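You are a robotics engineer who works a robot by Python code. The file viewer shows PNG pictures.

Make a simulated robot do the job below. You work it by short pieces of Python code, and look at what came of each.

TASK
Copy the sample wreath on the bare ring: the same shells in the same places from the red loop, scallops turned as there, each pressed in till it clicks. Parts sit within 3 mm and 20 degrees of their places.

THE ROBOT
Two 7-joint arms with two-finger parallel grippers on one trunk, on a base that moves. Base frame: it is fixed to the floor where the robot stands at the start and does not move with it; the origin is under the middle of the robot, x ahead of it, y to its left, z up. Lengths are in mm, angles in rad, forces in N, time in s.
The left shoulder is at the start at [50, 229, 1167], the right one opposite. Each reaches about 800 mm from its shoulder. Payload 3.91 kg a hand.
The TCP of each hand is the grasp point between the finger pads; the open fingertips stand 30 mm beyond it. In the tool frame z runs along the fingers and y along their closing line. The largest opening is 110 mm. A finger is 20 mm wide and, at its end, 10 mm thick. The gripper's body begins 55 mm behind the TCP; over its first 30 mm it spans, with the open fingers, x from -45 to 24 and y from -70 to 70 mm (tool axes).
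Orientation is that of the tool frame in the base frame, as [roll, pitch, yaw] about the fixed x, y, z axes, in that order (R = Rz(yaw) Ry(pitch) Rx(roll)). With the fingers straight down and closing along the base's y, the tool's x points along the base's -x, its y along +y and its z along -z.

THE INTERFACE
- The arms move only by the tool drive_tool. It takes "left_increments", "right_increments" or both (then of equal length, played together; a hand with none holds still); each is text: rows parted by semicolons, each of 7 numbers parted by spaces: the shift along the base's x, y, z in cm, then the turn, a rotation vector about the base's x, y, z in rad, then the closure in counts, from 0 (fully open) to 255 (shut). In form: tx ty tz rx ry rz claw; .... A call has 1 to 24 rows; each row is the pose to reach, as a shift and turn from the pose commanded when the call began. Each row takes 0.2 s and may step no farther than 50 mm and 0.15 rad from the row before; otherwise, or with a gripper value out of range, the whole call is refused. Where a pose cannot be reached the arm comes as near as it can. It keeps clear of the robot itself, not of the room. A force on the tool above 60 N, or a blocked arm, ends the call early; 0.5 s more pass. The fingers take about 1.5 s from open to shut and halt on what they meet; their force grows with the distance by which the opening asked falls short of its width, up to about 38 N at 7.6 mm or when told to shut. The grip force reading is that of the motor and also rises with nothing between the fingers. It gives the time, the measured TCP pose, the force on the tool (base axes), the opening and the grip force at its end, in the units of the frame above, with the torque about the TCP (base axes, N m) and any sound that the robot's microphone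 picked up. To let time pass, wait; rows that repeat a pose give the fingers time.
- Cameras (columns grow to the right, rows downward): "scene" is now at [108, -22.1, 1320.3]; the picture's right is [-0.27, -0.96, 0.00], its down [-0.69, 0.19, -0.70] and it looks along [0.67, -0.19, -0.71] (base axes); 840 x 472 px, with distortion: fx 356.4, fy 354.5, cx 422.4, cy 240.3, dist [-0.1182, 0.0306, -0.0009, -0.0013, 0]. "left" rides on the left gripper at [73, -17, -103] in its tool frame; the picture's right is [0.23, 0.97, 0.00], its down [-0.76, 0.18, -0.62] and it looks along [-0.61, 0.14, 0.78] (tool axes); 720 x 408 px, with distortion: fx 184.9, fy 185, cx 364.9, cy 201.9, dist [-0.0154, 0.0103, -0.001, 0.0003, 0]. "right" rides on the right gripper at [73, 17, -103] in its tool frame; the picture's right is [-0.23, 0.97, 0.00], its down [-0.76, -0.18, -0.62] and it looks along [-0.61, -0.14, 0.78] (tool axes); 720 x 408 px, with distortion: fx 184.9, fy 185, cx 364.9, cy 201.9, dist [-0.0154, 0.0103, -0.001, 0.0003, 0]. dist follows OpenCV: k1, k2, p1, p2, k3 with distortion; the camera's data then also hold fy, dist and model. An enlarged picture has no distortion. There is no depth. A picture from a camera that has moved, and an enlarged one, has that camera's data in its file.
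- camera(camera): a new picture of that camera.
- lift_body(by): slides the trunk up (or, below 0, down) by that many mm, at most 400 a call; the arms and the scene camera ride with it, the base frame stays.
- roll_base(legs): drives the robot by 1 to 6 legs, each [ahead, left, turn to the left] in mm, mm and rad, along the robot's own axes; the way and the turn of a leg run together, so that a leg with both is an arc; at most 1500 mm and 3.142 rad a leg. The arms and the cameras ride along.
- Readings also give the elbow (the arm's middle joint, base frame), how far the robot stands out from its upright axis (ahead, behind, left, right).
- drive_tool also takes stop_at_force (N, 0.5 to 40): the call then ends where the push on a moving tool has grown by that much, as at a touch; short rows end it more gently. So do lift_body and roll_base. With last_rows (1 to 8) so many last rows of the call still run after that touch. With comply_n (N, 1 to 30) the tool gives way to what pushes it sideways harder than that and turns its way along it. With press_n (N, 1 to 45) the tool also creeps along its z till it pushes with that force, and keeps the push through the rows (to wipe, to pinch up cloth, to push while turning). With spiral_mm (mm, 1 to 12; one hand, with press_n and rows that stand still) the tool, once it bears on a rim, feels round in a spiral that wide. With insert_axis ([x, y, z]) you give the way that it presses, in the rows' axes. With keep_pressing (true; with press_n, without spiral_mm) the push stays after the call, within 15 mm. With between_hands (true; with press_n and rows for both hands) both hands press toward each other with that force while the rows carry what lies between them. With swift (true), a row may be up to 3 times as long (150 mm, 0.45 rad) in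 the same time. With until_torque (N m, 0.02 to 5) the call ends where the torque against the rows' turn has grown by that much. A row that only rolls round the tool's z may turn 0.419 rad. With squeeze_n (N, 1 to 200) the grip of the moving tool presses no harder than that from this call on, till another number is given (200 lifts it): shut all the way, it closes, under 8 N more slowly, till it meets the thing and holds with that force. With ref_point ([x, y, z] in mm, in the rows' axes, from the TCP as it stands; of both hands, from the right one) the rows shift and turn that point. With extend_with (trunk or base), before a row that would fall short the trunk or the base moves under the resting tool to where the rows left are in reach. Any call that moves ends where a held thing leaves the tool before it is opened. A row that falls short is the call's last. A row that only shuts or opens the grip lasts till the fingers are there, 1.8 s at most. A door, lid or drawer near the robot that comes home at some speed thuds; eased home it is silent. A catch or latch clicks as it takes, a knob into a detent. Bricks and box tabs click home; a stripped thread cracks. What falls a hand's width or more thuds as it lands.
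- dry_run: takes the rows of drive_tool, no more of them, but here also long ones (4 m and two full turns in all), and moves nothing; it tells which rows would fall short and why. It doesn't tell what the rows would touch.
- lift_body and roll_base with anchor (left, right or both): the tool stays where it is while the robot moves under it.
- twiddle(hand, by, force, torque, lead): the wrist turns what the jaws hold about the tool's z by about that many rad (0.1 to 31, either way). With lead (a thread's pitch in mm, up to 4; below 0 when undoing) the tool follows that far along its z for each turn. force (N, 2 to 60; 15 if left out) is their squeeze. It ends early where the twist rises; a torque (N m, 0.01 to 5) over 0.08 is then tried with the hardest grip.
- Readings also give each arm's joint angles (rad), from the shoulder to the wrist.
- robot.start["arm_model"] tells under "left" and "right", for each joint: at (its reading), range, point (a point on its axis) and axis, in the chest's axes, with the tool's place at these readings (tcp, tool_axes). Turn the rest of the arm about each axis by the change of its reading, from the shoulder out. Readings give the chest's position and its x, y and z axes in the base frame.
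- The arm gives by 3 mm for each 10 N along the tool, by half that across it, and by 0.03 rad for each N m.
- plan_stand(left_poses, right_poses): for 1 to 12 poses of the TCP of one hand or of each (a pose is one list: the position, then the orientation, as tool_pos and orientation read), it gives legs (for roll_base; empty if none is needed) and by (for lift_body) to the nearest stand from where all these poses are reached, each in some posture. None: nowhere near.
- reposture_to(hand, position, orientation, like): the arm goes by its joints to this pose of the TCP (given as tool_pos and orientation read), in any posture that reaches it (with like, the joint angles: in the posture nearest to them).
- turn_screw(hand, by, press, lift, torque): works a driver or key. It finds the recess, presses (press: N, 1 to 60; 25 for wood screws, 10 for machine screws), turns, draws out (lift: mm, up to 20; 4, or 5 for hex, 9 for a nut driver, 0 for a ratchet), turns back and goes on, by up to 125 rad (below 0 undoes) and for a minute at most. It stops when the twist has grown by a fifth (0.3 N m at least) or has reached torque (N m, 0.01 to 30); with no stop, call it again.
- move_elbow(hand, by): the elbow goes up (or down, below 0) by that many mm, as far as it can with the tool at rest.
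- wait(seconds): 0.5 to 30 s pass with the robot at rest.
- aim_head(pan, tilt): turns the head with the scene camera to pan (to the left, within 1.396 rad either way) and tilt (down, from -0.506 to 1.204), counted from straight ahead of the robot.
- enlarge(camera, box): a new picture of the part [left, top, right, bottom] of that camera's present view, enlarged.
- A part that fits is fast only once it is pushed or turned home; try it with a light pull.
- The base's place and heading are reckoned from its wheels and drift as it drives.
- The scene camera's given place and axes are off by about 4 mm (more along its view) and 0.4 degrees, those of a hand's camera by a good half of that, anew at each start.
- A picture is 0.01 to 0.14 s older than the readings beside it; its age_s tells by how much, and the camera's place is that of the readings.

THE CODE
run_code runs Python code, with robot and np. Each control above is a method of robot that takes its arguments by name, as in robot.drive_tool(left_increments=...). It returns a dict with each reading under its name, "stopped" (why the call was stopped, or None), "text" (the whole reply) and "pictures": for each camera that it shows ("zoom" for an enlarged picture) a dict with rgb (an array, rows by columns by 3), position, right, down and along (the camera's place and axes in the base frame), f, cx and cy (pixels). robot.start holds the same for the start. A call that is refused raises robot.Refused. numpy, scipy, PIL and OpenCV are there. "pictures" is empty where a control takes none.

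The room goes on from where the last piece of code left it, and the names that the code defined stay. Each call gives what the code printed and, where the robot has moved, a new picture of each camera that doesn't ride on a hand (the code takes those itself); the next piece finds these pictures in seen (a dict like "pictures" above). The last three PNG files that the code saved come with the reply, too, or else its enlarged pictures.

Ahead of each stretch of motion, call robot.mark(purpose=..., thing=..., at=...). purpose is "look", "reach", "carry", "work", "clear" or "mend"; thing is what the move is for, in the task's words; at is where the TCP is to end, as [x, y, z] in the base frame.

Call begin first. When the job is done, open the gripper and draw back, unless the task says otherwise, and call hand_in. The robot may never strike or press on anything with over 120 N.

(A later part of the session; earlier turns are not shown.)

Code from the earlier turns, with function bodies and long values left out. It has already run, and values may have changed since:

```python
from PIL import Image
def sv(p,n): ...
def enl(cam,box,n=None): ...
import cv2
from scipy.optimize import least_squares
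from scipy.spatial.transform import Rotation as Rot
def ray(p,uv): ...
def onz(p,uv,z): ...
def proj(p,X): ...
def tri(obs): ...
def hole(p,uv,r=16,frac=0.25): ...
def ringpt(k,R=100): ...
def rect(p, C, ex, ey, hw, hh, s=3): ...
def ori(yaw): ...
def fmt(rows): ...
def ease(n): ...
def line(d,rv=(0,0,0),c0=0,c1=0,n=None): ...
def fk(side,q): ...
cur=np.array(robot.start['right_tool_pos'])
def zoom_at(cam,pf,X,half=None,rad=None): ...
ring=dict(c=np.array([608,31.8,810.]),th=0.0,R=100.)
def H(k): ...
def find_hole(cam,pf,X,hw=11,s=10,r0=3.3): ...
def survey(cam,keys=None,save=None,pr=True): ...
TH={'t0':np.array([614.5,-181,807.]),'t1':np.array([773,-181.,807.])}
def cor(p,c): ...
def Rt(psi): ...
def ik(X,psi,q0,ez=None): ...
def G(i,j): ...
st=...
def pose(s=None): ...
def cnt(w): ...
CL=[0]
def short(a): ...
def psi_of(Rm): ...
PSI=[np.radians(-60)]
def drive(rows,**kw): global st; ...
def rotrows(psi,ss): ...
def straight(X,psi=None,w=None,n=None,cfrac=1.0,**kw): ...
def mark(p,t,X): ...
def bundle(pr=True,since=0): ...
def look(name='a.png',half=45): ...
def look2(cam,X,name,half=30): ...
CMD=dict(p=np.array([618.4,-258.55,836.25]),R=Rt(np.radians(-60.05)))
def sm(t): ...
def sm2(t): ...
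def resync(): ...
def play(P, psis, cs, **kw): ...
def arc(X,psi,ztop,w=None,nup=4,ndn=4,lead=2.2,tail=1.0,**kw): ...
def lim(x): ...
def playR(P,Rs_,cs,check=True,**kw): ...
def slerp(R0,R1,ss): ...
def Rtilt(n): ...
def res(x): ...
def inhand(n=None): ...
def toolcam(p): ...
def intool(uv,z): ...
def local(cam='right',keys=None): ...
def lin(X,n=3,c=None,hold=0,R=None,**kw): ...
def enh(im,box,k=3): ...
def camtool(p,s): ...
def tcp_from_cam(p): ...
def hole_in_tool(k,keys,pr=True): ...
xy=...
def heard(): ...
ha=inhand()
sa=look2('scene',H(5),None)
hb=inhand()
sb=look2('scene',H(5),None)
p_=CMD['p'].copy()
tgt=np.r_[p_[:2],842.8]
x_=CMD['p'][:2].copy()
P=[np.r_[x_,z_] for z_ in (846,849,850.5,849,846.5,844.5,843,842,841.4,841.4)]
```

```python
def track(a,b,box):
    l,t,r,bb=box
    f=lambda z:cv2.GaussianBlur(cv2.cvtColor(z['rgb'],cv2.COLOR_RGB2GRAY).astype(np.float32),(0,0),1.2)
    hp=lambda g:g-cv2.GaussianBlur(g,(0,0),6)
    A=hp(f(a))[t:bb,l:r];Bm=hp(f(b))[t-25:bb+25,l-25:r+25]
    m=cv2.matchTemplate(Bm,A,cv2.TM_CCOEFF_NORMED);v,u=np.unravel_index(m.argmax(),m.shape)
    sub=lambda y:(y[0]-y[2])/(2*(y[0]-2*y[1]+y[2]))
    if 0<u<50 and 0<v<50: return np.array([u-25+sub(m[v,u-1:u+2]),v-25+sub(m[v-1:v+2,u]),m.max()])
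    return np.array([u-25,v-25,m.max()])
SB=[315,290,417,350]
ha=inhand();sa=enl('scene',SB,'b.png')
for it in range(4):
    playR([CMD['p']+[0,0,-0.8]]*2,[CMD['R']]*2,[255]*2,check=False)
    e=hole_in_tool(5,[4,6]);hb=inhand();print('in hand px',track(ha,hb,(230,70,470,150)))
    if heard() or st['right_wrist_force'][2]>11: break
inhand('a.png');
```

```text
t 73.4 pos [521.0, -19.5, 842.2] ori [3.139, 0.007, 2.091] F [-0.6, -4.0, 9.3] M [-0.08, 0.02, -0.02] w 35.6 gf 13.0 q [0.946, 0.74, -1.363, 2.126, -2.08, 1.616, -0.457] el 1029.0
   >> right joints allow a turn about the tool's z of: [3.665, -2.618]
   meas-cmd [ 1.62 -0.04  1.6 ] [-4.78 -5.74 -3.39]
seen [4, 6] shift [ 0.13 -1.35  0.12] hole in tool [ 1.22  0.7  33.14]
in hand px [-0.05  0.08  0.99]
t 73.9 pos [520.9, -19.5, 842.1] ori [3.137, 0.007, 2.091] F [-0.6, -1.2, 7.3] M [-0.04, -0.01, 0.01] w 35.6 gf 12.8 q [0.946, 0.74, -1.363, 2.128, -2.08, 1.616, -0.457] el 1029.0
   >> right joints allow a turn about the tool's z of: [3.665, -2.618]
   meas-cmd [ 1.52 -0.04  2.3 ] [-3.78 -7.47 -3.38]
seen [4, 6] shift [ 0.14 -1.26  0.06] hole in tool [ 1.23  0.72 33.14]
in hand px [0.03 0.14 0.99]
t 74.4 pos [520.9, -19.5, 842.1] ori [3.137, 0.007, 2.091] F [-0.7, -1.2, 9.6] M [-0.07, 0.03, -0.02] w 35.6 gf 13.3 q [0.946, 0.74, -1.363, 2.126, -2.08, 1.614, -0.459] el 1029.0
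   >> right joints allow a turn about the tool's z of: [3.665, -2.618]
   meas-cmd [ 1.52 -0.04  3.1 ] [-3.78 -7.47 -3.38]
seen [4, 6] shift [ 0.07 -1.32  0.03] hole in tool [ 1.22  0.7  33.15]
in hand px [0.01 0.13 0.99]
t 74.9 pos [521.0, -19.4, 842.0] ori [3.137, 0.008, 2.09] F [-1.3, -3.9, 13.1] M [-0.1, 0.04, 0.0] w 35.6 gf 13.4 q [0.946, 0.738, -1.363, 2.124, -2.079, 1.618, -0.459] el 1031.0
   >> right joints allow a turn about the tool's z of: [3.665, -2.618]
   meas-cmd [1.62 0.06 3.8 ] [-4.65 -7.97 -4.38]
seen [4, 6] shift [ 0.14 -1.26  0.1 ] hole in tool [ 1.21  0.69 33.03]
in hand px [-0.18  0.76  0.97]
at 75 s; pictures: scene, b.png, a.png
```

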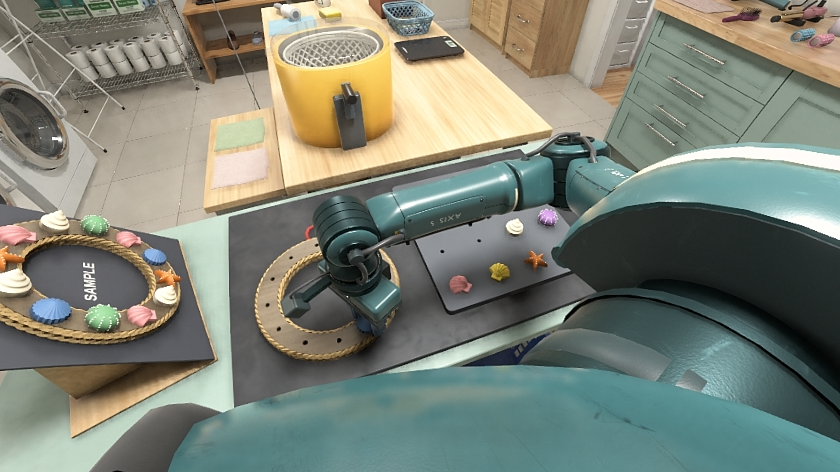

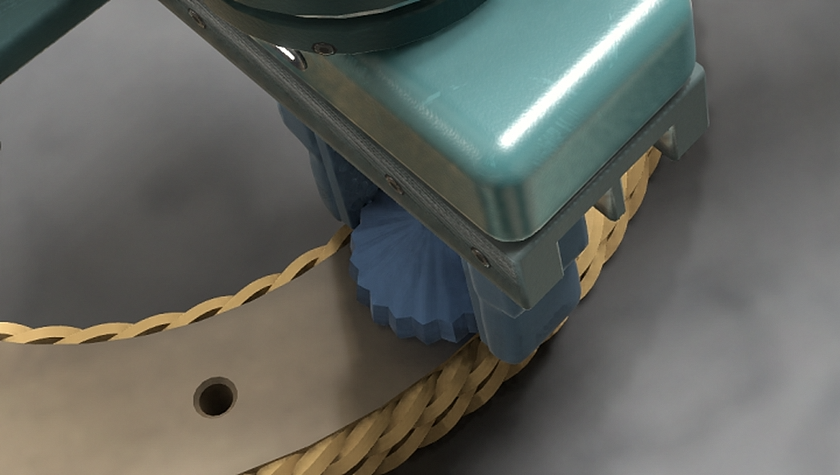

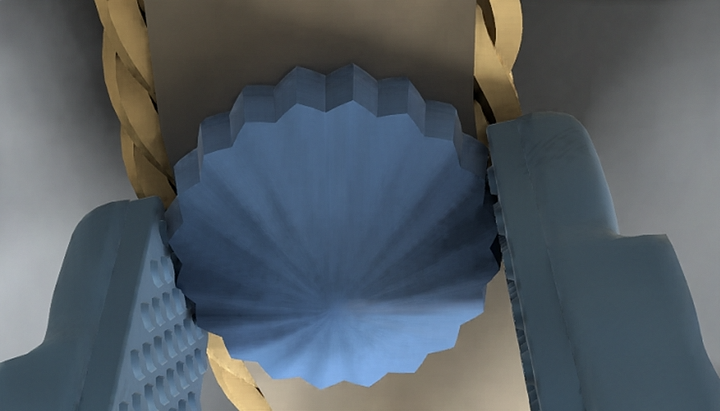

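```python
p_=CMD['p'].copy()
P=[p_+[0,0,d] for d in (0,-1,-2,-3,-3)]
playR(P,[CMD['R']]*len(P),[255]*len(P),check=False,squeeze_n=28);hole_in_tool(5,[4,6])
if not heard():
    mark('clear','blue shell',np.r_[xy,843])
    P=[np.r_[p_[:2],z_] for z_ in (837,839,840.3,841,841)]
    playR(P,[CMD['R']]*len(P),[255]*4+[cnt(50)],check=False);hole_in_tool(5,[4,6])
inhand('a.png');
```

```text
t 76.2 pos [521.1, -19.5, 841.8] ori [-3.141, 0.002, 2.093] F [-2.5, -3.3, 19.8] M [-0.06, 0.17, 0.01] w 35.0 gf 21.3 q [0.944, 0.742, -1.361, 2.121, -2.075, 1.611, -0.464] el 1027.7
   >> right joints allow a turn about the tool's z of: [3.84, -2.618]
   meas-cmd [ 1.72 -0.04  6.6 ] [-2.03 -0.49 -1.4 ]
seen [4, 6] shift [-0.99 -0.81 -0.52] hole in tool [ 1.22  0.73 32.79]
t 77.5 pos [519.5, -21.0, 840.0] ori [-3.141, 0.003, 2.091] F [-0.4, -0.2, 0.3] M [0.01, 0.03, -0.01] w 50.3 gf 0.0 q [0.942, 0.742, -1.365, 2.122, -2.079, 1.609, -0.463] el 1028.8
   >> right joints allow a turn about the tool's z of: [3.665, -2.618]
   meas-cmd [ 0.12 -1.54 -1.  ] [-2.9  -0.98 -3.4 ]
seen [4, 6] shift [-0.57 -0.69 -0.54] hole in tool [ 1.31  0.87 30.69]
at 78 s; pictures: scene, a.png
```

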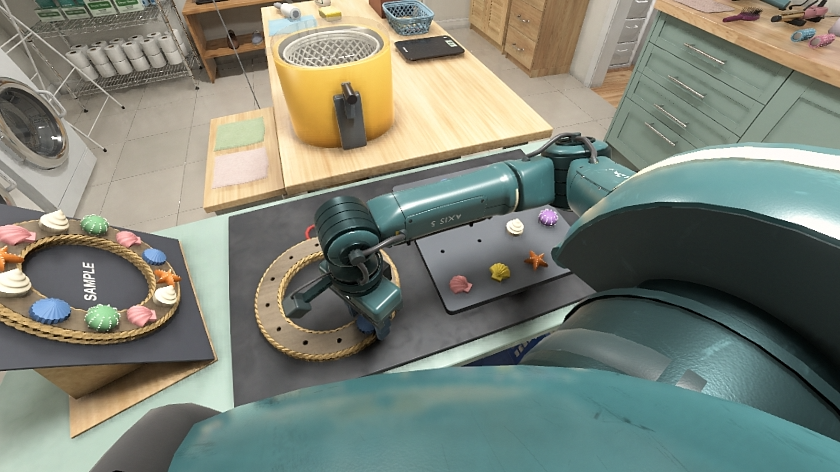

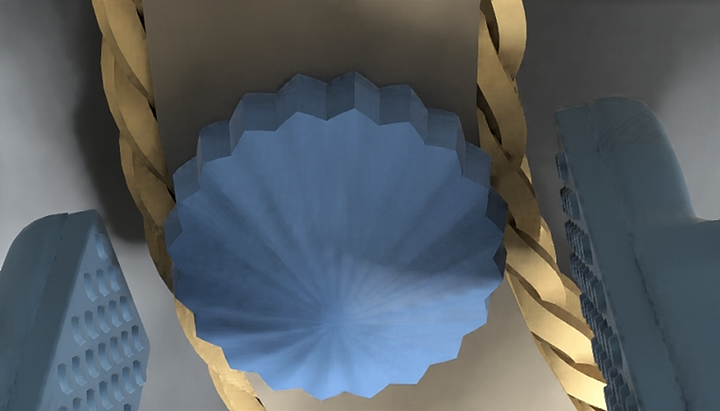

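```python
CMD['p']=CMD['p']+[1.2,-0.7,-0.8];CMD['R']=Rot.from_rotvec([0,-0.002,-0.0027]).as_matrix()@CMD['R'];PSI[0]=np.radians(-60.15)
TIP=32.7   # fingertip depth in the hand camera's frame
ZR=841.3;ZT=ZR-(ring['c'][2]-TH['t0'][2]);print(ZT)
def travel(X,psi,ztop,w=None,up=(5,16,32,48),dn=(3,11,24),lead=2.6,tail=2.0,**kw):
    psi=np.radians(psi);p0=CMD['p'];X=np.array(X,float);c1=CL[0] if w is None else cnt(w)
    D=np.linalg.norm((X-p0)[:2]);A=abs(psi-PSI[0])
    m=max(5,D*1.38/42,A*1.38/0.145)
    n=int(np.ceil(m+lead+tail));i=np.arange(1,n+1)
    s=sm2((i-lead)/(n-lead-tail))
    P=p0+np.outer(s,X-p0);z=np.full(n,float(ztop))
    for j,u in enumerate(up): z[j]=min(ztop,p0[2]+u)
    for j,u in enumerate((0,)+tuple(dn)): z[n-1-j]=min(ztop,X[2]+u)
    j=len(up);z[j]=min(z[j],0.3*z[j-1]+0.7*ztop);j=n-2-len(dn);z[j]=min(z[j],0.3*z[j+1]+0.7*ztop)
    P[:,2]=z;ps=PSI[0]+(psi-PSI[0])*s;cs=CL[0]+(c1-CL[0])*np.clip((i-lead)/3,0,1)
    if n<=24: return play(P,ps,cs,check=True,**kw)
    # long turn: flatter speed profile in 24 rows
    n=24;i=np.arange(1,25);assert A/0.148<=21.5
    s=sm2((i-lead)/(n-lead-tail));P2=p0+np.outer(s,X-p0);P2[:,2]=np.r_[z[:12],z[-12:]]
    v=np.r_[0,0,0.55,np.ones(20),0.5];sr=np.cumsum(v)/v.sum()
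    return play(P2,PSI[0]+(psi-PSI[0])*sr,cs[:24],check=True,**kw)
def topview(name,zrel=6,hw=32,s=10,centre=None):
    # hand picture laid flat in the tool frame: up = tool x (camera side), right = tool y
    p=enl('right',[300,125,440,215]);Tc,Rc=tcp_from_cam(p);q=cor(p,'right')
    zb=centre[2]
    im=rect(q,Tc+Rc@[0,0,zb-zrel],Rc[:,0],-Rc[:,1],hw,hw,s);im=enh(im,(0,0,im.shape[1],im.shape[0]),1)
    px=lambda x,y:(int(round((hw+y)*s)),int(round((hw-x)*s)))
    cv2.drawMarker(im,px(*centre[:2]),(255,0,0),0,20);cv2.circle(im,px(*centre[:2]),int(18*s),(255,0,0),1)
    cv2.line(im,px(-hw,0.55),px(hw,0.55),(0,255,0),1);cv2.line(im,px(0,-hw),px(0,hw),(0,255,0),1)
    Image.fromarray(im).save(name);return im
def by_reading(X):
    T,Rm=pose();Tc,Rc=tcp_from_cam(robot.camera(camera='right')['pictures']['right'])
    return (Rm.T@(X-T)+Rc.T@(X-Tc))/2+[0.4,0.3,0.7]
def near_keys(X,pool,n=5):
    W=lambda k:TH[k] if k in TH else H(k)
    return sorted(pool,key=lambda k:np.linalg.norm(W(k)-X))[:n]
FREE=set(range(12))-{5}
def ring_update():
    o=survey('scene',keys=sorted(FREE),pr=False)
    if len(o)<1: print('no ring holes seen');return
    Y={k:onz(cor(h['p'],'scene'),h['uv'],ring['c'][2]-1)[:2] for k,h in o.items()}
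    f=least_squares(lambda x:np.r_[np.concatenate([x[:2]+ring['R']*np.array([np.cos(x[2]-np.radians(30*k)),np.sin(x[2]-np.radians(30*k))])-y for k,y in Y.items()]),5*(x[2]-ring['th'])],np.r_[ring['c'][:2],ring['th']])
    ring['c'][:2]=f.x[:2];ring['th']=f.x[2];print('ring',list(Y),f.x[:2],np.degrees(f.x[2]).round(2),np.abs(f.fun).max().round(2))
def reach(ij,psi,name,w=53,off=(0,0),ztop=885):
    global cur
    X=G(*ij);cur=dict(ij=ij,name=name,X=X,off=np.array(off,float))
    tg=np.r_[X[:2],ZT+4.5]-Rt(np.radians(psi))@np.r_[off,0]
    mark('reach',name,tg-[0,0,2.3])
    travel(tg,psi,ztop,w=w,up=(8,24,38),dn=(4,14,30),lead=2.0,tail=2.6)
    return sight()
def sight():
    X=cur['X'];e=hole_in_tool(X,near_keys(X,list(TH)));r=by_reading(X);print('by reading',r)
    cur['e']=r if e is None else e;topview('a.png',centre=cur['e']);return cur['e']
reach((0,0),-48,'pink scallop');ring_update()
```

```text
835.7079217393058
t 79.8 pos [538.4, -183.6, 840.5] ori [3.139, 0.001, 2.301] F [0.1, 0.6, -0.7] M [-0.04, 0.0, 0.02] w 53.1 gf 0.1 q [0.84, 1.325, -1.311, 2.253, -1.997, 1.335, -1.038] el 1107.0
   >> right joints allow a turn about the tool's z of: [4.014, -1.92]
   meas-cmd [ 0.64 -0.55  0.29] [ 0.99 -2.6  -2.83]
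by reading [ 1.49  0.68 36.71]
ring [0, 1, 2, 3, 4, 6, 7, 8, 9, 10, 11] [606.51  31.47] 0.02 0.08
at 80 s; pictures: scene, a.png
```

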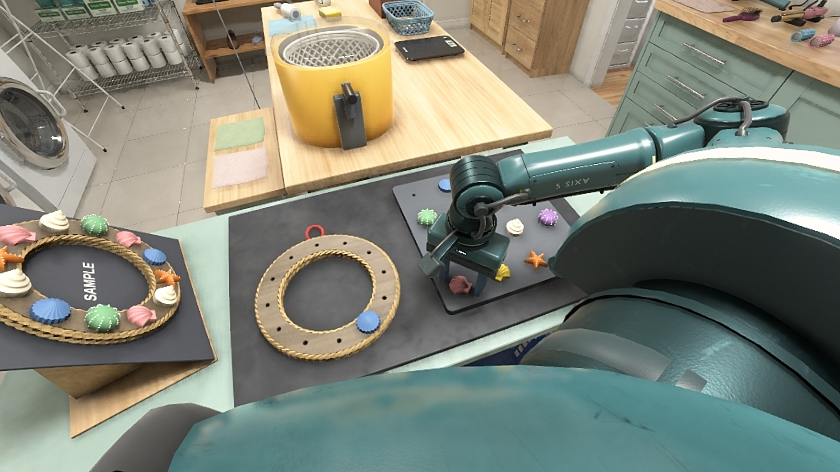

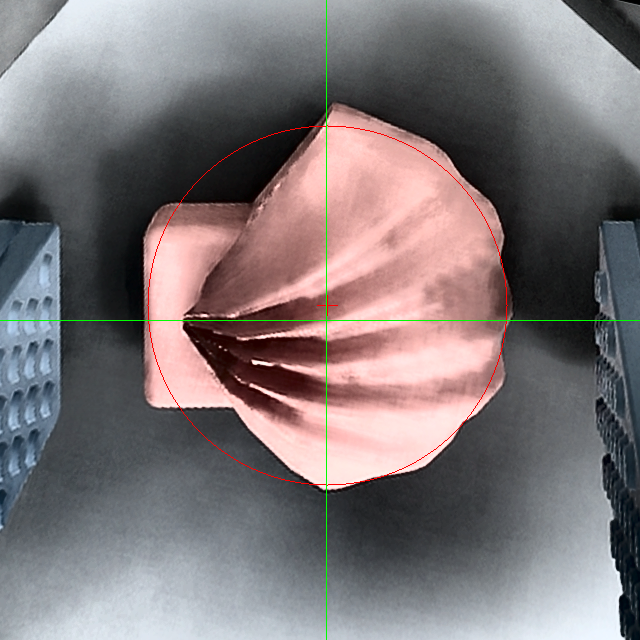

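```python
def grasp(dxy=None,dpsi=0,clear=2.0,sq=14):
    e=cur['e'];d=np.r_[(e[:2]-[0.6,0.55]-cur['off'])*0.8 if dxy is None else dxy,e[2]-(TIP+clear)]
    print('shift',d)
    X=CMD['p']+CMD['R']@d;ps=PSI[0]+np.radians(dpsi)
    play([(CMD['p']+X)/2,X,X],[(PSI[0]+ps)/2,ps,ps],[CL[0],CL[0],255],squeeze_n=sq)
    sight();cur['h0']=inhand();cur['zg']=CMD['p'][2];cur['Tg']=pose()[0]
grasp(dxy=(0,0))
if 32<st['right_grip_width']<39:
    mark('carry','pink scallop',np.r_[H(4)[:2],ZR+2])
    p_=CMD['p'].copy();play([p_+[0,0,d] for d in (2,6,11,17)],[PSI[0]]*4,[255]*4)
    h=inhand();print(track(cur['h0'],h,(220,100,470,330)))
    Image.fromarray(np.vstack([cur['h0']['rgb'],h['rgb']])).save('b.png')
```

```text
shift [0.   0.   2.01]
t 82.2 pos [538.5, -183.3, 837.9] ori [3.139, 0.003, 2.301] F [0.4, -0.3, 0.0] M [0.02, 0.01, 0.02] w 35.4 gf 11.4 q [0.836, 1.319, -1.312, 2.251, -2.004, 1.333, -1.033] el 1107.6
   >> right joints allow a turn about the tool's z of: [4.014, -1.92]
   meas-cmd [ 0.74 -0.25 -0.3 ] [-0.5  -3.93 -2.83]
seen ['t0'] shift [-1.72  0.26  0.  ] hole in tool [ 0.64  0.24 33.71]
by reading [ 0.44  0.74 34.58]
t 83.4 pos [537.6, -182.6, 854.2] ori [3.139, 0.001, 2.301] F [0.1, -0.6, 0.8] M [0.0, -0.05, 0.01] w 35.6 gf 10.7 q [0.862, 1.337, -1.286, 2.281, -1.962, 1.368, -1.033] el 1115.0
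   >> right joints allow a turn about the tool's z of: [4.014, -1.92]
   meas-cmd [-0.16  0.45 -1.  ] [ 0.99 -2.6  -2.83]
[-0.02 -0.01  0.98]
at 83 s; pictures: scene, a.png, b.png
```

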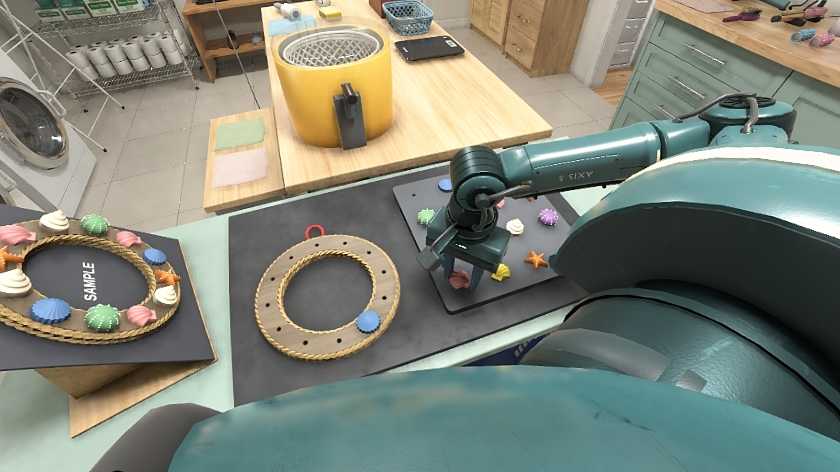

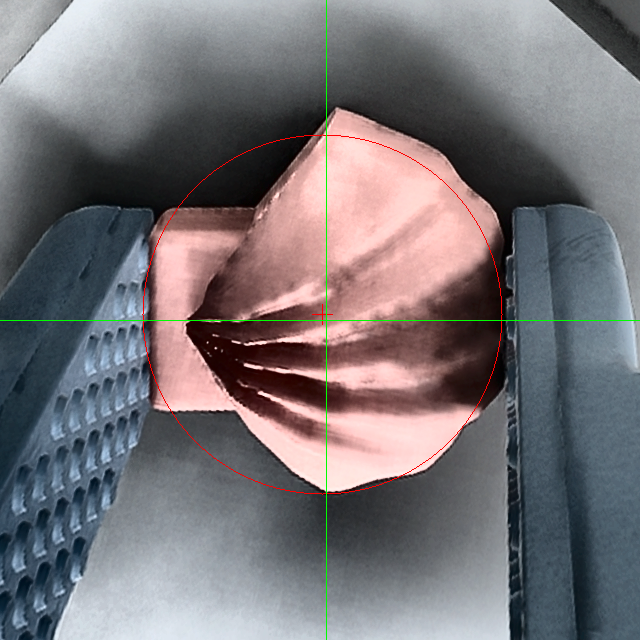

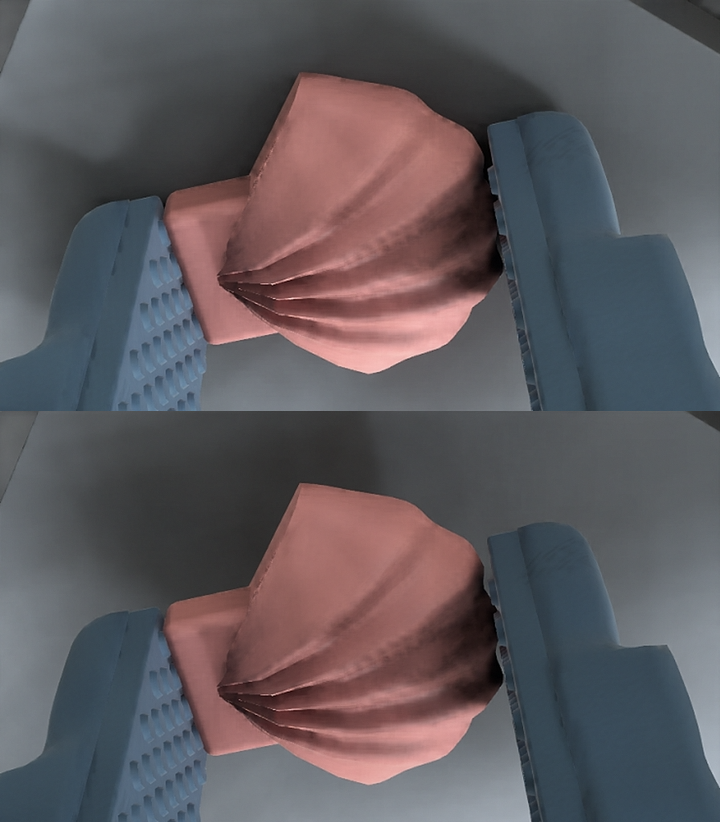

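```python
def carry(k,psi,peg=None,ztop=892,lifted=False):
    cur['k']=k;cur['peg']=np.array(cur['e'] if peg is None else peg,float)
    zs_=cur['zg']+(ZR-ZT);cur['zs']=zs_
    tg=np.r_[H(k)[:2],zs_+15.5]-Rt(np.radians(psi))@np.r_[cur['peg'][:2]-[0.4,0.3],0]
    mark('carry',cur['name'],tg-[0,0,15.5])
    if lifted: travel(tg,psi,ztop,up=(8,22,33),lead=1.0)
    else: travel(tg,psi,ztop,up=(3,8,15,28,44),lead=3.8)
    TH['g%d%d'%cur['ij']]=G(*cur['ij'])
    return aim()
def aim():
    k=cur['k'];h=inhand();print('in-hand px',track(cur['h0'],h,(240,120,440,320)))
    Image.fromarray(np.vstack([cur['h0']['rgb'],h['rgb']])).save('b.png')
    e=hole_in_tool(k,near_keys(H(k),FREE-{k},6));r=by_reading(H(k));print('by reading',r,'peg',cur['peg'])
    cur['eh']=r if e is None else e
carry(4,-90,peg=(0.6,0.45,34.3),lifted=True)
```

```text
t 85.7 pos [556.2, -53.7, 857.6] ori [-3.141, -0.001, 1.571] F [0.0, -0.1, -0.6] M [-0.02, 0.04, -0.01] w 35.6 gf 11.2 q [0.955, 0.86, -1.276, 2.105, -2.002, 1.604, -0.086] el 1046.6
   >> right joints allow a turn about the tool's z of: [3.316, -2.967]
   meas-cmd [-0.17  1.68 -1.69] [1.   0.59 0.2 ]
in-hand px [-1.18 -1.25  0.66]
seen [3, 6, 2, 1] shift [-0.05 -1.05  0.64] hole in tool [-1.54  1.57 49.21]
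by reading [-0.61  1.28 49.7 ] peg [ 0.6   0.45 34.3 ]
at 86 s; pictures: scene, b.png
```

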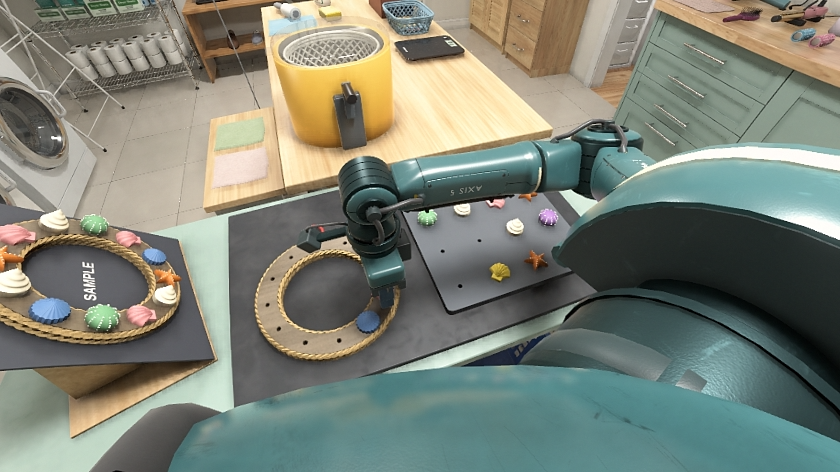

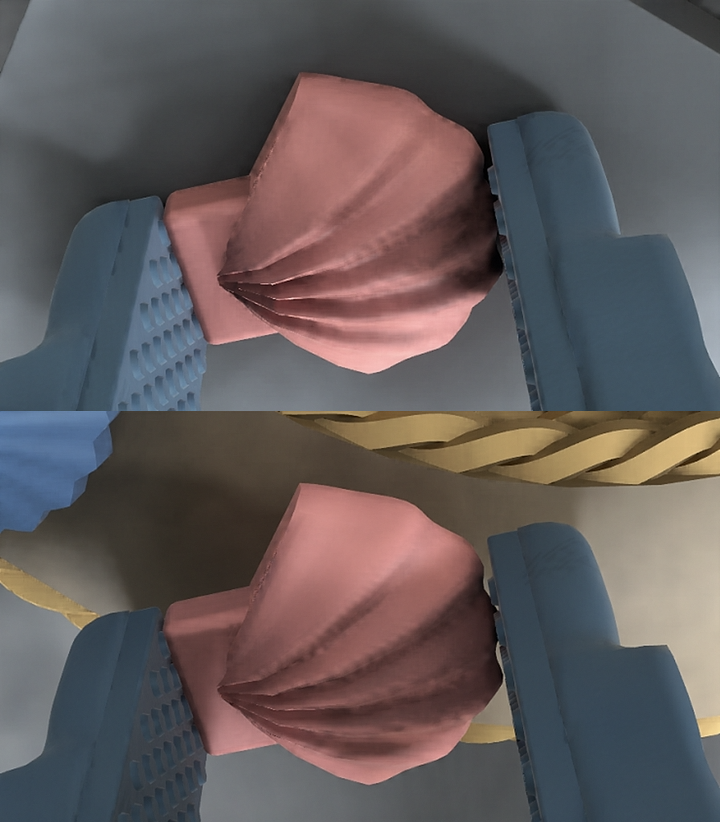

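```python
def corr(g=0.5):
    e=cur['eh'][:2]-cur['peg'][:2];mc=(CMD['R'].T@(pose()[0]-CMD['p']))[:2]
    return e,(CMD['R']@np.r_[e+g*mc,0])*[1,1,0]
def fine():
    for it in range(2):
        e,d=corr(0.6 if it==0 else 0.2)
        if np.linalg.norm(e)<1.1: break
        dz=np.clip(cur['eh'][2]-cur['peg'][2]-13.3,0.0,2.0)
        X=CMD['p']+d-[0,0,dz];play([(CMD['p']+X)/2,X],[PSI[0]]*2,[255]*2);aim()
    return np.linalg.norm(corr()[0])
def insert():
    k=cur['k'];e,d=corr(0.0);x_=(CMD['p']+0.6*d)[:2];zs_=cur['zs']
    mark('work',cur['name'],np.r_[x_,zs_])
    zz=np.r_[CMD['p'][2]-1.2,np.linspace(CMD['p'][2]-3,zs_+1.2,5)]
    a=play([np.r_[x_,z_] for z_ in zz],[PSI[0]]*6,[255]*6,stop_at_force=7)
    if a['stopped']:
        CMD['p'][:2]=x_;CMD['R']=Rt(PSI[0])
    aim();return not a['stopped']
if fine()<1.4: insert()
```

```text
t 86.4 pos [557.6, -55.6, 858.1] ori [-3.141, -0.003, 1.571] F [0.9, 1.0, 0.3] M [-0.01, -0.03, -0.01] w 35.6 gf 11.8 q [0.953, 0.862, -1.276, 2.101, -2.002, 1.6, -0.091] el 1044.6
   >> right joints allow a turn about the tool's z of: [3.316, -2.967]
   meas-cmd [0.21 0.91 0.42] [3.   0.59 0.2 ]
in-hand px [-1.17 -1.26  0.66]
seen [3, 6, 2, 1] shift [ 0.29 -1.21  0.17] hole in tool [-0.99  0.19 48.2 ]
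by reading [ 0.65 -0.27 49.22] peg [ 0.6   0.45 34.3 ]
t 87.0 pos [556.3, -55.8, 857.1] ori [-3.141, -0.003, 1.571] F [0.0, -0.3, 0.0] M [0.0, 0.03, 0.01] w 35.6 gf 11.6 q [0.951, 0.867, -1.276, 2.105, -2.002, 1.599, -0.093] el 1046.9
   >> right joints allow a turn about the tool's z of: [3.316, -2.967]
   meas-cmd [-0.87  2.11  0.02] [3.   0.59 0.2 ]
in-hand px [-1.15 -1.26  0.66]
seen [3, 6, 2, 1] shift [ 0.81 -0.41 -0.34] hole in tool [ 0.66  0.5  48.01]
by reading [ 1.17  0.27 48.37] peg [ 0.6   0.45 34.3 ]
t 88.6 pos [556.7, -58.1, 847.0] ori [3.141, -0.005, 1.574] F [1.2, 1.6, 1.3] M [0.07, 0.0, 0.0] w 35.6 gf 11.8 q [0.93, 0.867, -1.288, 2.089, -2.028, 1.571, -0.103] el 1044.2
   >> right joints allow a turn about the tool's z of: [3.316, -2.967]
   meas-cmd [-0.5  -0.22  2.01] [ 5.   -0.58  3.2 ]
in-hand px [-1.06 -1.17  0.66]
seen [3, 6, 2, 1] shift [-0.88 -0.69 -0.34] hole in tool [ 0.62  0.53 36.29]
by reading [ 2.42  0.91 37.46] peg [ 0.6   0.45 34.3 ]
at 89 s; pictures: scene, b.png
```

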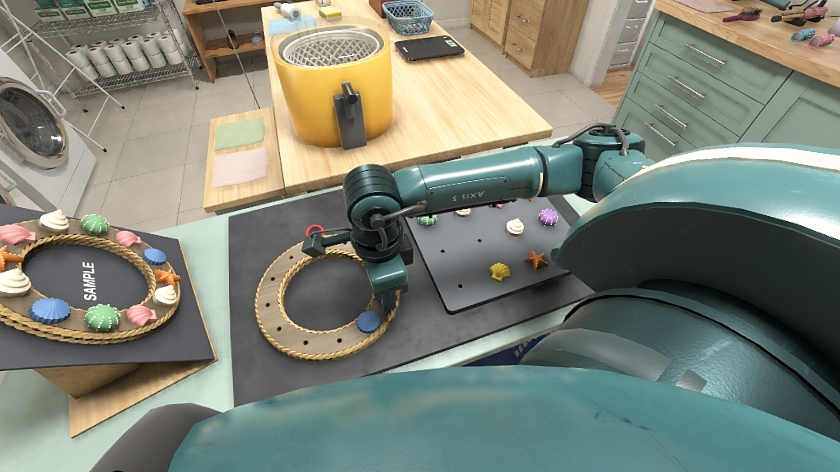

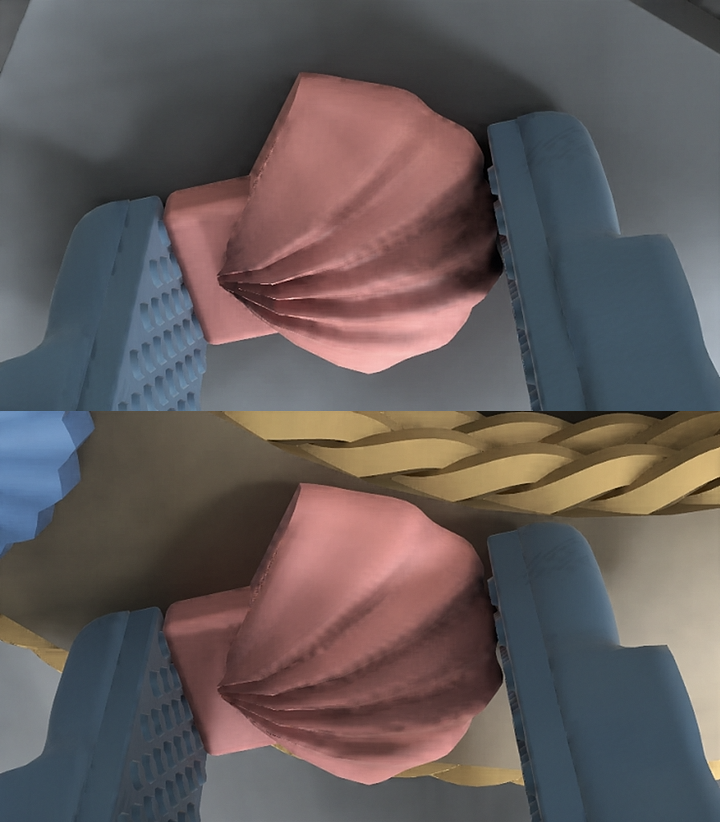

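```python
LOG={5:'snap'}
def press(depth=7.5,sq=30):
    x_=CMD['p'][:2]+0.1*np.array(st['right_wrist_force'][:2]);zs_=cur['zs']
    zz=zs_-np.r_[0,1.3,np.linspace(2.8,depth,4)]
    play([np.r_[x_,z_] for z_ in zz],[PSI[0]]*len(zz),[255]*len(zz),squeeze_n=sq)
    hd=' '.join(heard());cur['heard']=hd;aim()
    return hd.endswith('snap')
def release(w=50):
    x_=CMD['p'][:2];z0=CMD['p'][2];F=st['right_wrist_force'][2]
    slip=max(0,cur['peg'][2]-cur['eh'][2]);z1=min(cur['zs']-slip-2.0,z0+max(0,(F-4)/3.0))
    mark('clear',cur['name'],np.r_[x_,cur['zs']])
    zz=[z0+(z1-z0)*s for s in (0.45,0.8,1,1)]
    play([np.r_[x_,z_] for z_ in zz],[PSI[0]]*4,[255]*3+[cnt(w)])
    hd=' '.join(heard());LOG[cur['k']]=cur['heard']+' | '+hd;print('LOG',LOG[cur['k']])
    FREE.discard(cur['k']);inhand('c.png');return not hd
if press(): release()
```

```text
t 90.0 pos [557.2, -56.6, 843.9] ori [3.14, 0.002, 1.572] F [-2.3, -1.9, 16.6] M [-0.07, 0.07, 0.0] w 35.4 gf 28.6 q [0.929, 0.859, -1.293, 2.079, -2.033, 1.576, -0.105] el 1041.7
   >> right joints allow a turn about the tool's z of: [3.491, -2.967]
   >> heard: snap
   meas-cmd [-0.12  1.12  7.61] [-2.   -1.59  1.21]
in-hand px [-1.   -1.04  0.66]
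seen [3, 6, 2, 1] shift [-0.38 -2.03 -1.02] hole in tool [ 0.2   0.42 34.06]
by reading [ 2.26  0.33 34.44] peg [ 0.6   0.45 34.3 ]
t 91.1 pos [558.1, -56.7, 842.3] ori [3.138, 0.002, 1.57] F [2.7, -0.5, 5.4] M [0.03, 0.07, 0.06] w 49.8 gf 0.1 q [0.929, 0.859, -1.293, 2.077, -2.037, 1.574, -0.105] el 1041.7
   >> right joints allow a turn about the tool's z of: [3.316, -2.967]
   meas-cmd [0.78 1.02 1.81] [-2.   -3.59 -0.79]
LOG heard: snap |
at 91 s; pictures: scene, b.png, c.png
```

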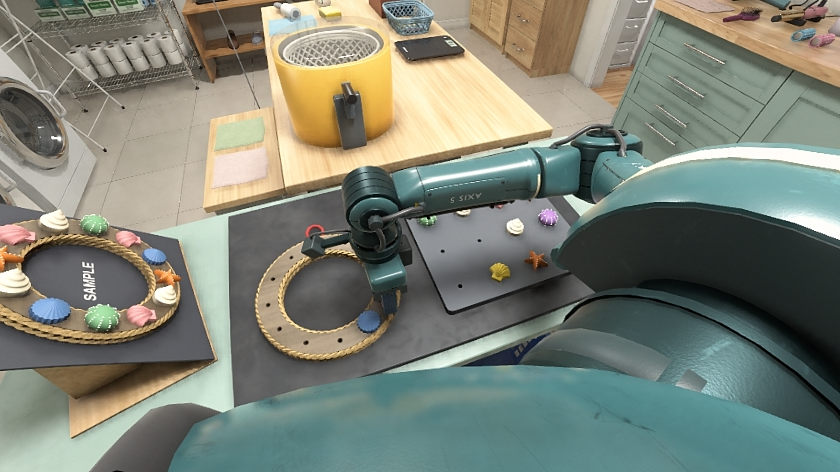

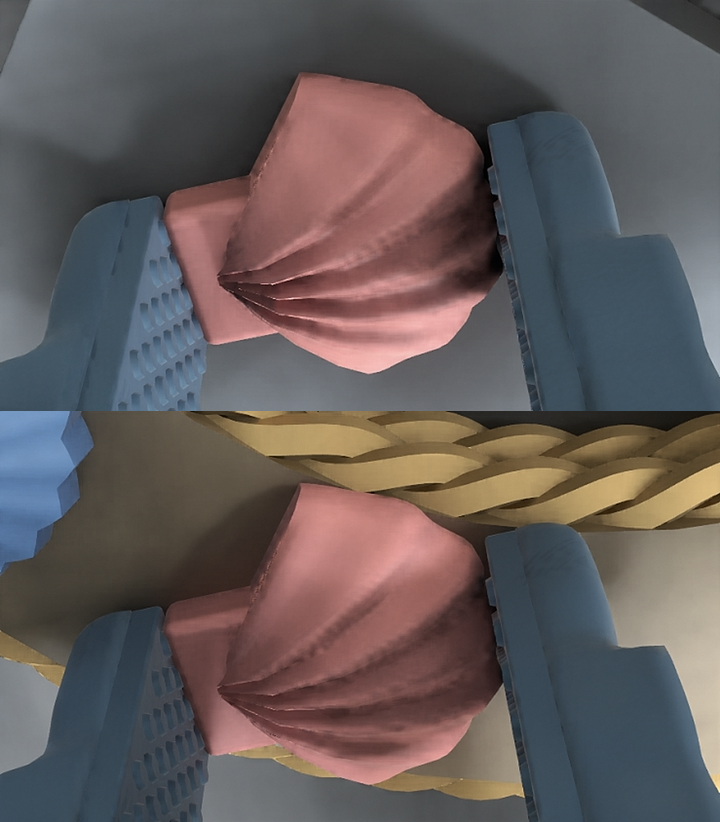

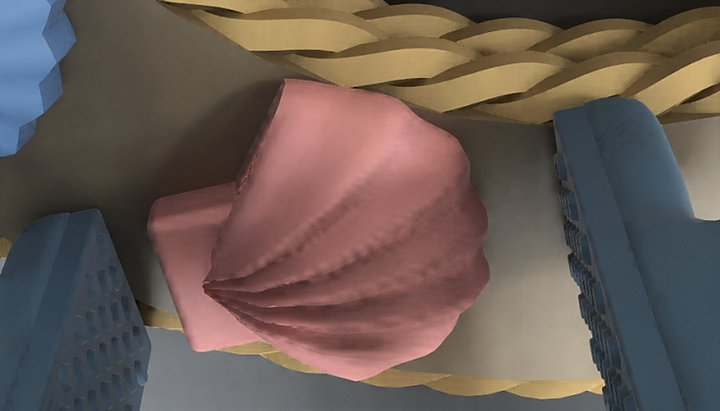

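```python
def release(w=50):
    x_=CMD['p'][:2];z0=CMD['p'][2];F=st['right_wrist_force'][2]
    slip=max(0,cur['peg'][2]-cur['eh'][2]);z1=min(cur['zs']-slip-1.3,z0+max(0,(F-3)/2.6))
    mark('clear',cur['name'],np.r_[x_,cur['zs']])
    zz=[z0+(z1-z0)*s for s in (0.45,0.8,1,1)]+[z1+2.5];w0=st['right_grip_width']
    play([np.r_[x_,z_] for z_ in zz],[PSI[0]]*5,[255]*3+[cnt(w0+7),cnt(w)])
    hd=' '.join(heard());LOG[cur['k']]=cur['heard']+' | '+hd;print('LOG',LOG[cur['k']])
    FREE.discard(cur['k']);inhand('c.png');return not hd
reach((0,2),-53,'starfish',w=57,off=(0,2.7));ring_update()
```

```text
t 94.3 pos [536.4, -333.9, 840.4] ori [-3.141, -0.004, 2.213] F [-0.5, 0.6, -0.3] M [0.01, -0.02, 0.02] w 57.2 gf 0.0 q [0.731, 1.756, -1.346, 2.14, -1.794, 0.99, -1.436] el 1198.8
   >> right joints allow a turn about the tool's z of: [4.363, -1.571]
   meas-cmd [0.78 0.77 0.19] [ 2.84  2.88 -3.57]
seen ['g11'] shift [0.53 0.74 0.  ] hole in tool [-0.15  3.83 36.28]
by reading [ 0.04  2.6  37.12]
ring [0, 1, 2, 3, 6, 7, 8, 9, 10, 11] [606.4   30.45] 0.26 0.09
at 94 s; pictures: scene, a.png
```

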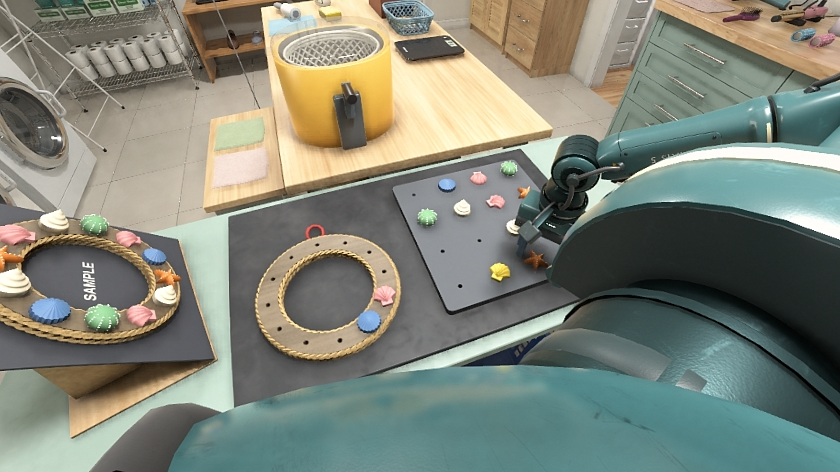

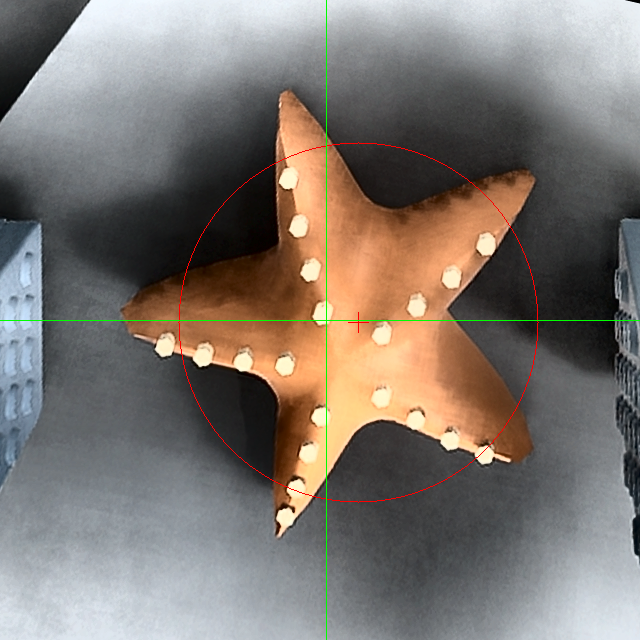

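```python
cur['e'][2]=36.7
grasp(dxy=(-0.8,0),clear=1.7,sq=12);inhand('b.png');
```

```text
shift [-0.8  0.   2.3]
t 96.4 pos [537.4, -335.0, 836.5] ori [3.141, -0.003, 2.218] F [-0.5, -0.2, 0.8] M [0.03, -0.02, 0.03] w 39.1 gf 10.7 q [0.728, 1.749, -1.346, 2.133, -1.796, 0.986, -1.442] el 1197.2
   >> right joints allow a turn about the tool's z of: [4.363, -1.571]
   meas-cmd [ 1.3   0.31 -1.41] [2.75 1.33 1.43]
seen ['g11'] shift [-0.23  0.12  0.  ] hole in tool [ 0.9   2.21 33.15]
by reading [ 1.35  2.19 33.6 ]
at 96 s; pictures: scene, a.png, b.png
```

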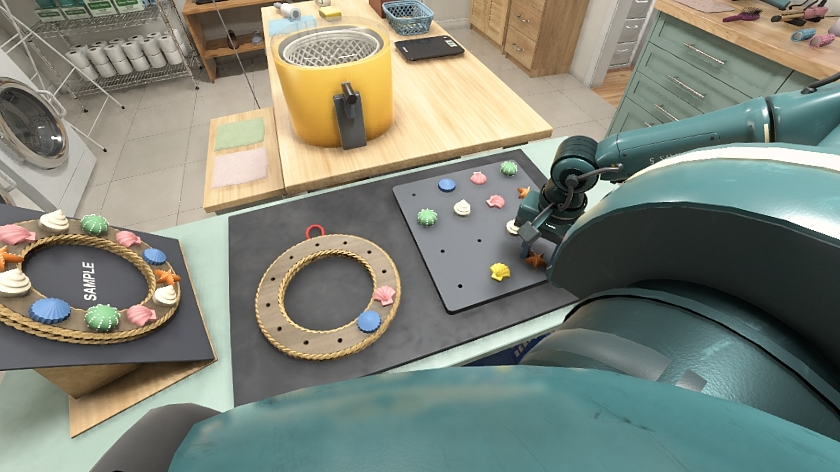

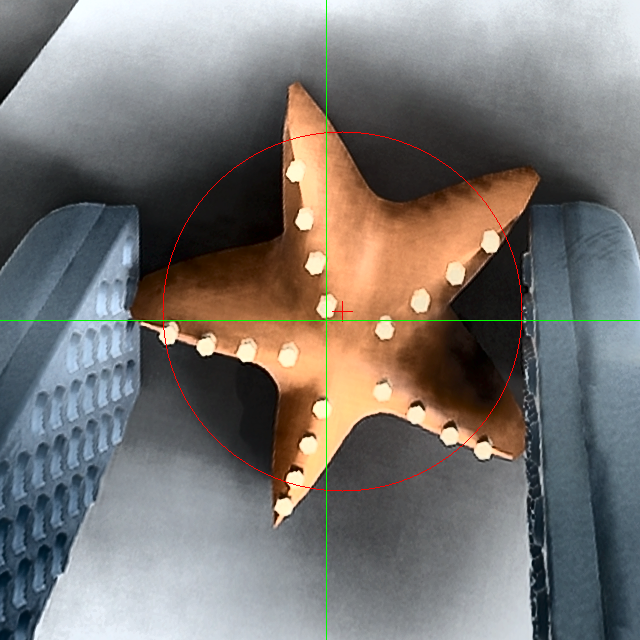

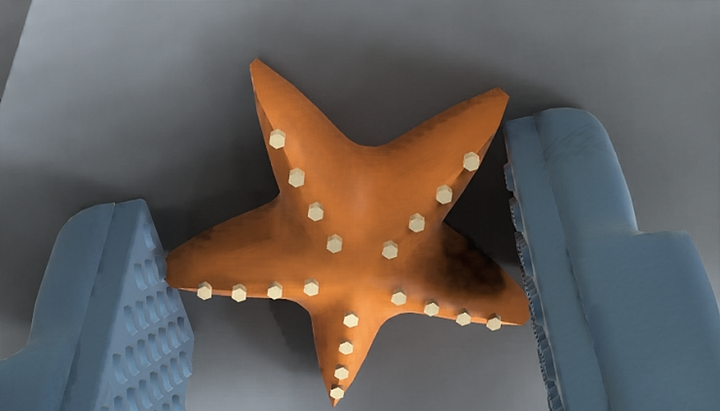

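```python
cur['zg']-=0.8
carry(6,-89,peg=(0.4,3.0,33.5))
```

```text
t 100.4 pos [504.8, 30.1, 856.3] ori [3.138, -0.003, 1.588] F [0.6, -0.2, -0.4] M [-0.02, 0.0, 0.01] w 38.9 gf 10.3 q [0.946, 0.559, -1.328, 2.08, -2.087, 1.717, 0.136] el 1011.9
   >> right joints allow a turn about the tool's z of: [2.967, -3.316]
   meas-cmd [ 1.13  0.16 -1.9 ] [ 3.06 -3.54 -0.26]
in-hand px [0.12 0.09 0.3 ]
seen [7] shift [ 0.08 -1.31  0.  ] hole in tool [-0.92  3.41 47.93]
by reading [ 0.45  2.67 48.1 ] peg [ 0.4  3.  33.5]
at 100 s; pictures: scene, b.png
```

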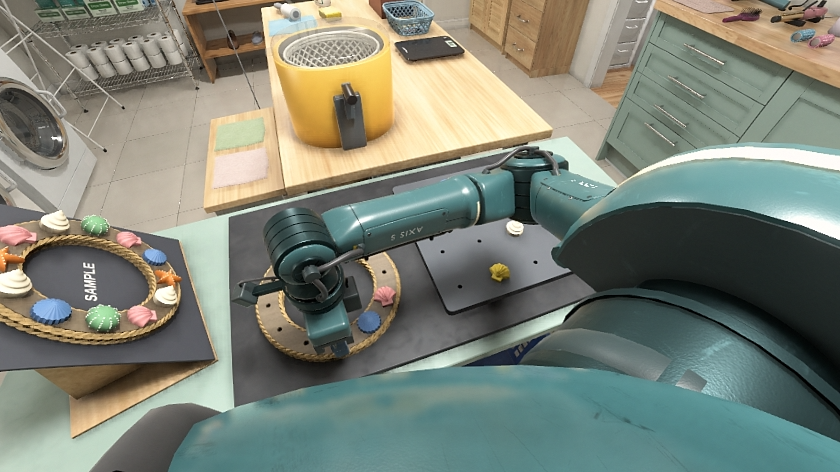

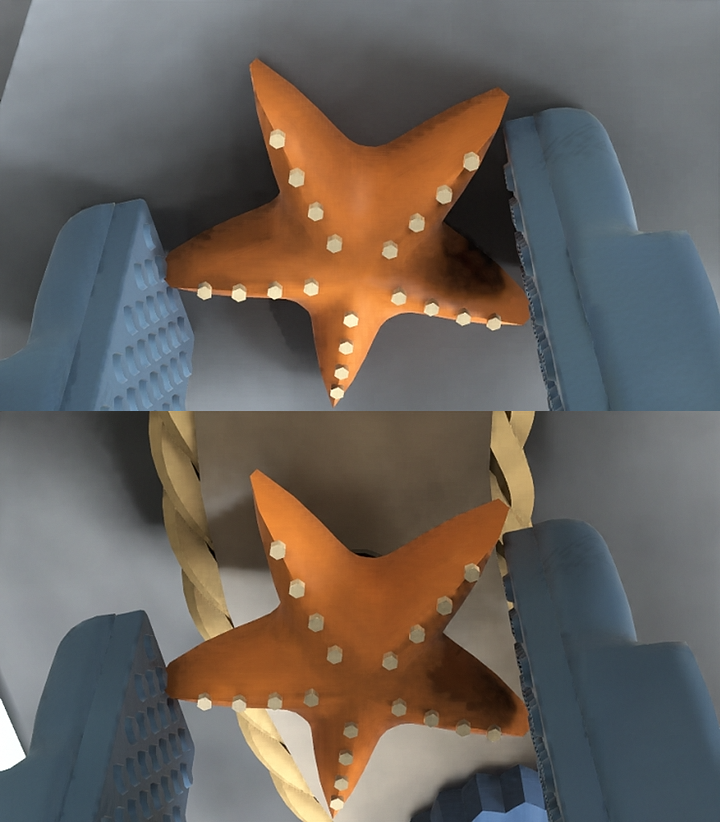

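```python
def insert(g=0.5,gain=0.85):
    k=cur['k'];e,d=corr(g);x_=(CMD['p']+gain*d)[:2];zs_=cur['zs'];print('err',e,'corr',gain*d)
    mark('work',cur['name'],np.r_[x_,zs_])
    zz=np.r_[CMD['p'][2]-0.6,CMD['p'][2]-1.8,np.linspace(CMD['p'][2]-3.6,zs_+1.5,5)]
    a=play([np.r_[x_,z_] for z_ in zz],[PSI[0]]*7,[255]*7,stop_at_force=6)
    if a['stopped']:
        CMD['p'][:2]=x_;CMD['R']=Rt(PSI[0])
    cur['pre']=' '.join(heard())
    aim();return not a['stopped'] and not cur['pre']
if insert() and press(): release(54)
```

```text
err [-1.32  0.41] corr [ 0.85 -1.05  0.  ]
t 102.2 pos [503.8, 29.2, 843.4] ori [3.138, -0.003, 1.59] F [0.6, -0.8, 0.4] M [-0.01, 0.01, 0.01] w 38.9 gf 11.0 q [0.925, 0.562, -1.347, 2.061, -2.117, 1.688, 0.122] el 1008.1
   >> right joints allow a turn about the tool's z of: [3.142, -3.316]
   meas-cmd [-0.71  0.31 -0.8 ] [ 3.07 -3.54  1.74]
in-hand px [0.25 0.01 0.68]
by reading [ 1.05  3.4  34.42] peg [ 0.4  3.  33.5]
t 103.6 pos [505.3, 29.3, 842.8] ori [3.138, -0.002, 1.59] F [-1.5, -4.6, 17.4] M [-0.14, 0.07, -0.01] w 38.5 gf 28.1 q [0.923, 0.56, -1.349, 2.056, -2.119, 1.686, 0.119] el 1007.5
   >> right joints allow a turn about the tool's z of: [3.142, -3.316]
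   >> heard: snap
   meas-cmd [0.73 0.49 7.6 ] [ 2.07 -3.56  1.75]
in-hand px [0.75 0.03 0.69]
seen [7] shift [ 0.52 -0.02  0.  ] hole in tool [ 0.21  2.94 34.42]
by reading [ 0.82  1.99 34.59] peg [ 0.4  3.  33.5]
t 105.2 pos [505.3, 29.5, 842.8] ori [3.14, 0.0, 1.589] F [0.2, 0.8, 0.1] M [0.03, -0.02, -0.01] w 54.7 gf 0.1 q [0.925, 0.56, -1.351, 2.058, -2.119, 1.689, 0.122] el 1007.5
   >> right joints allow a turn about the tool's z of: [3.142, -3.316]
   meas-cmd [ 0.73  0.69 -0.44] [ 0.03 -1.59  0.75]
LOG heard: snap |
at 105 s; pictures: scene, b.png, c.png
```

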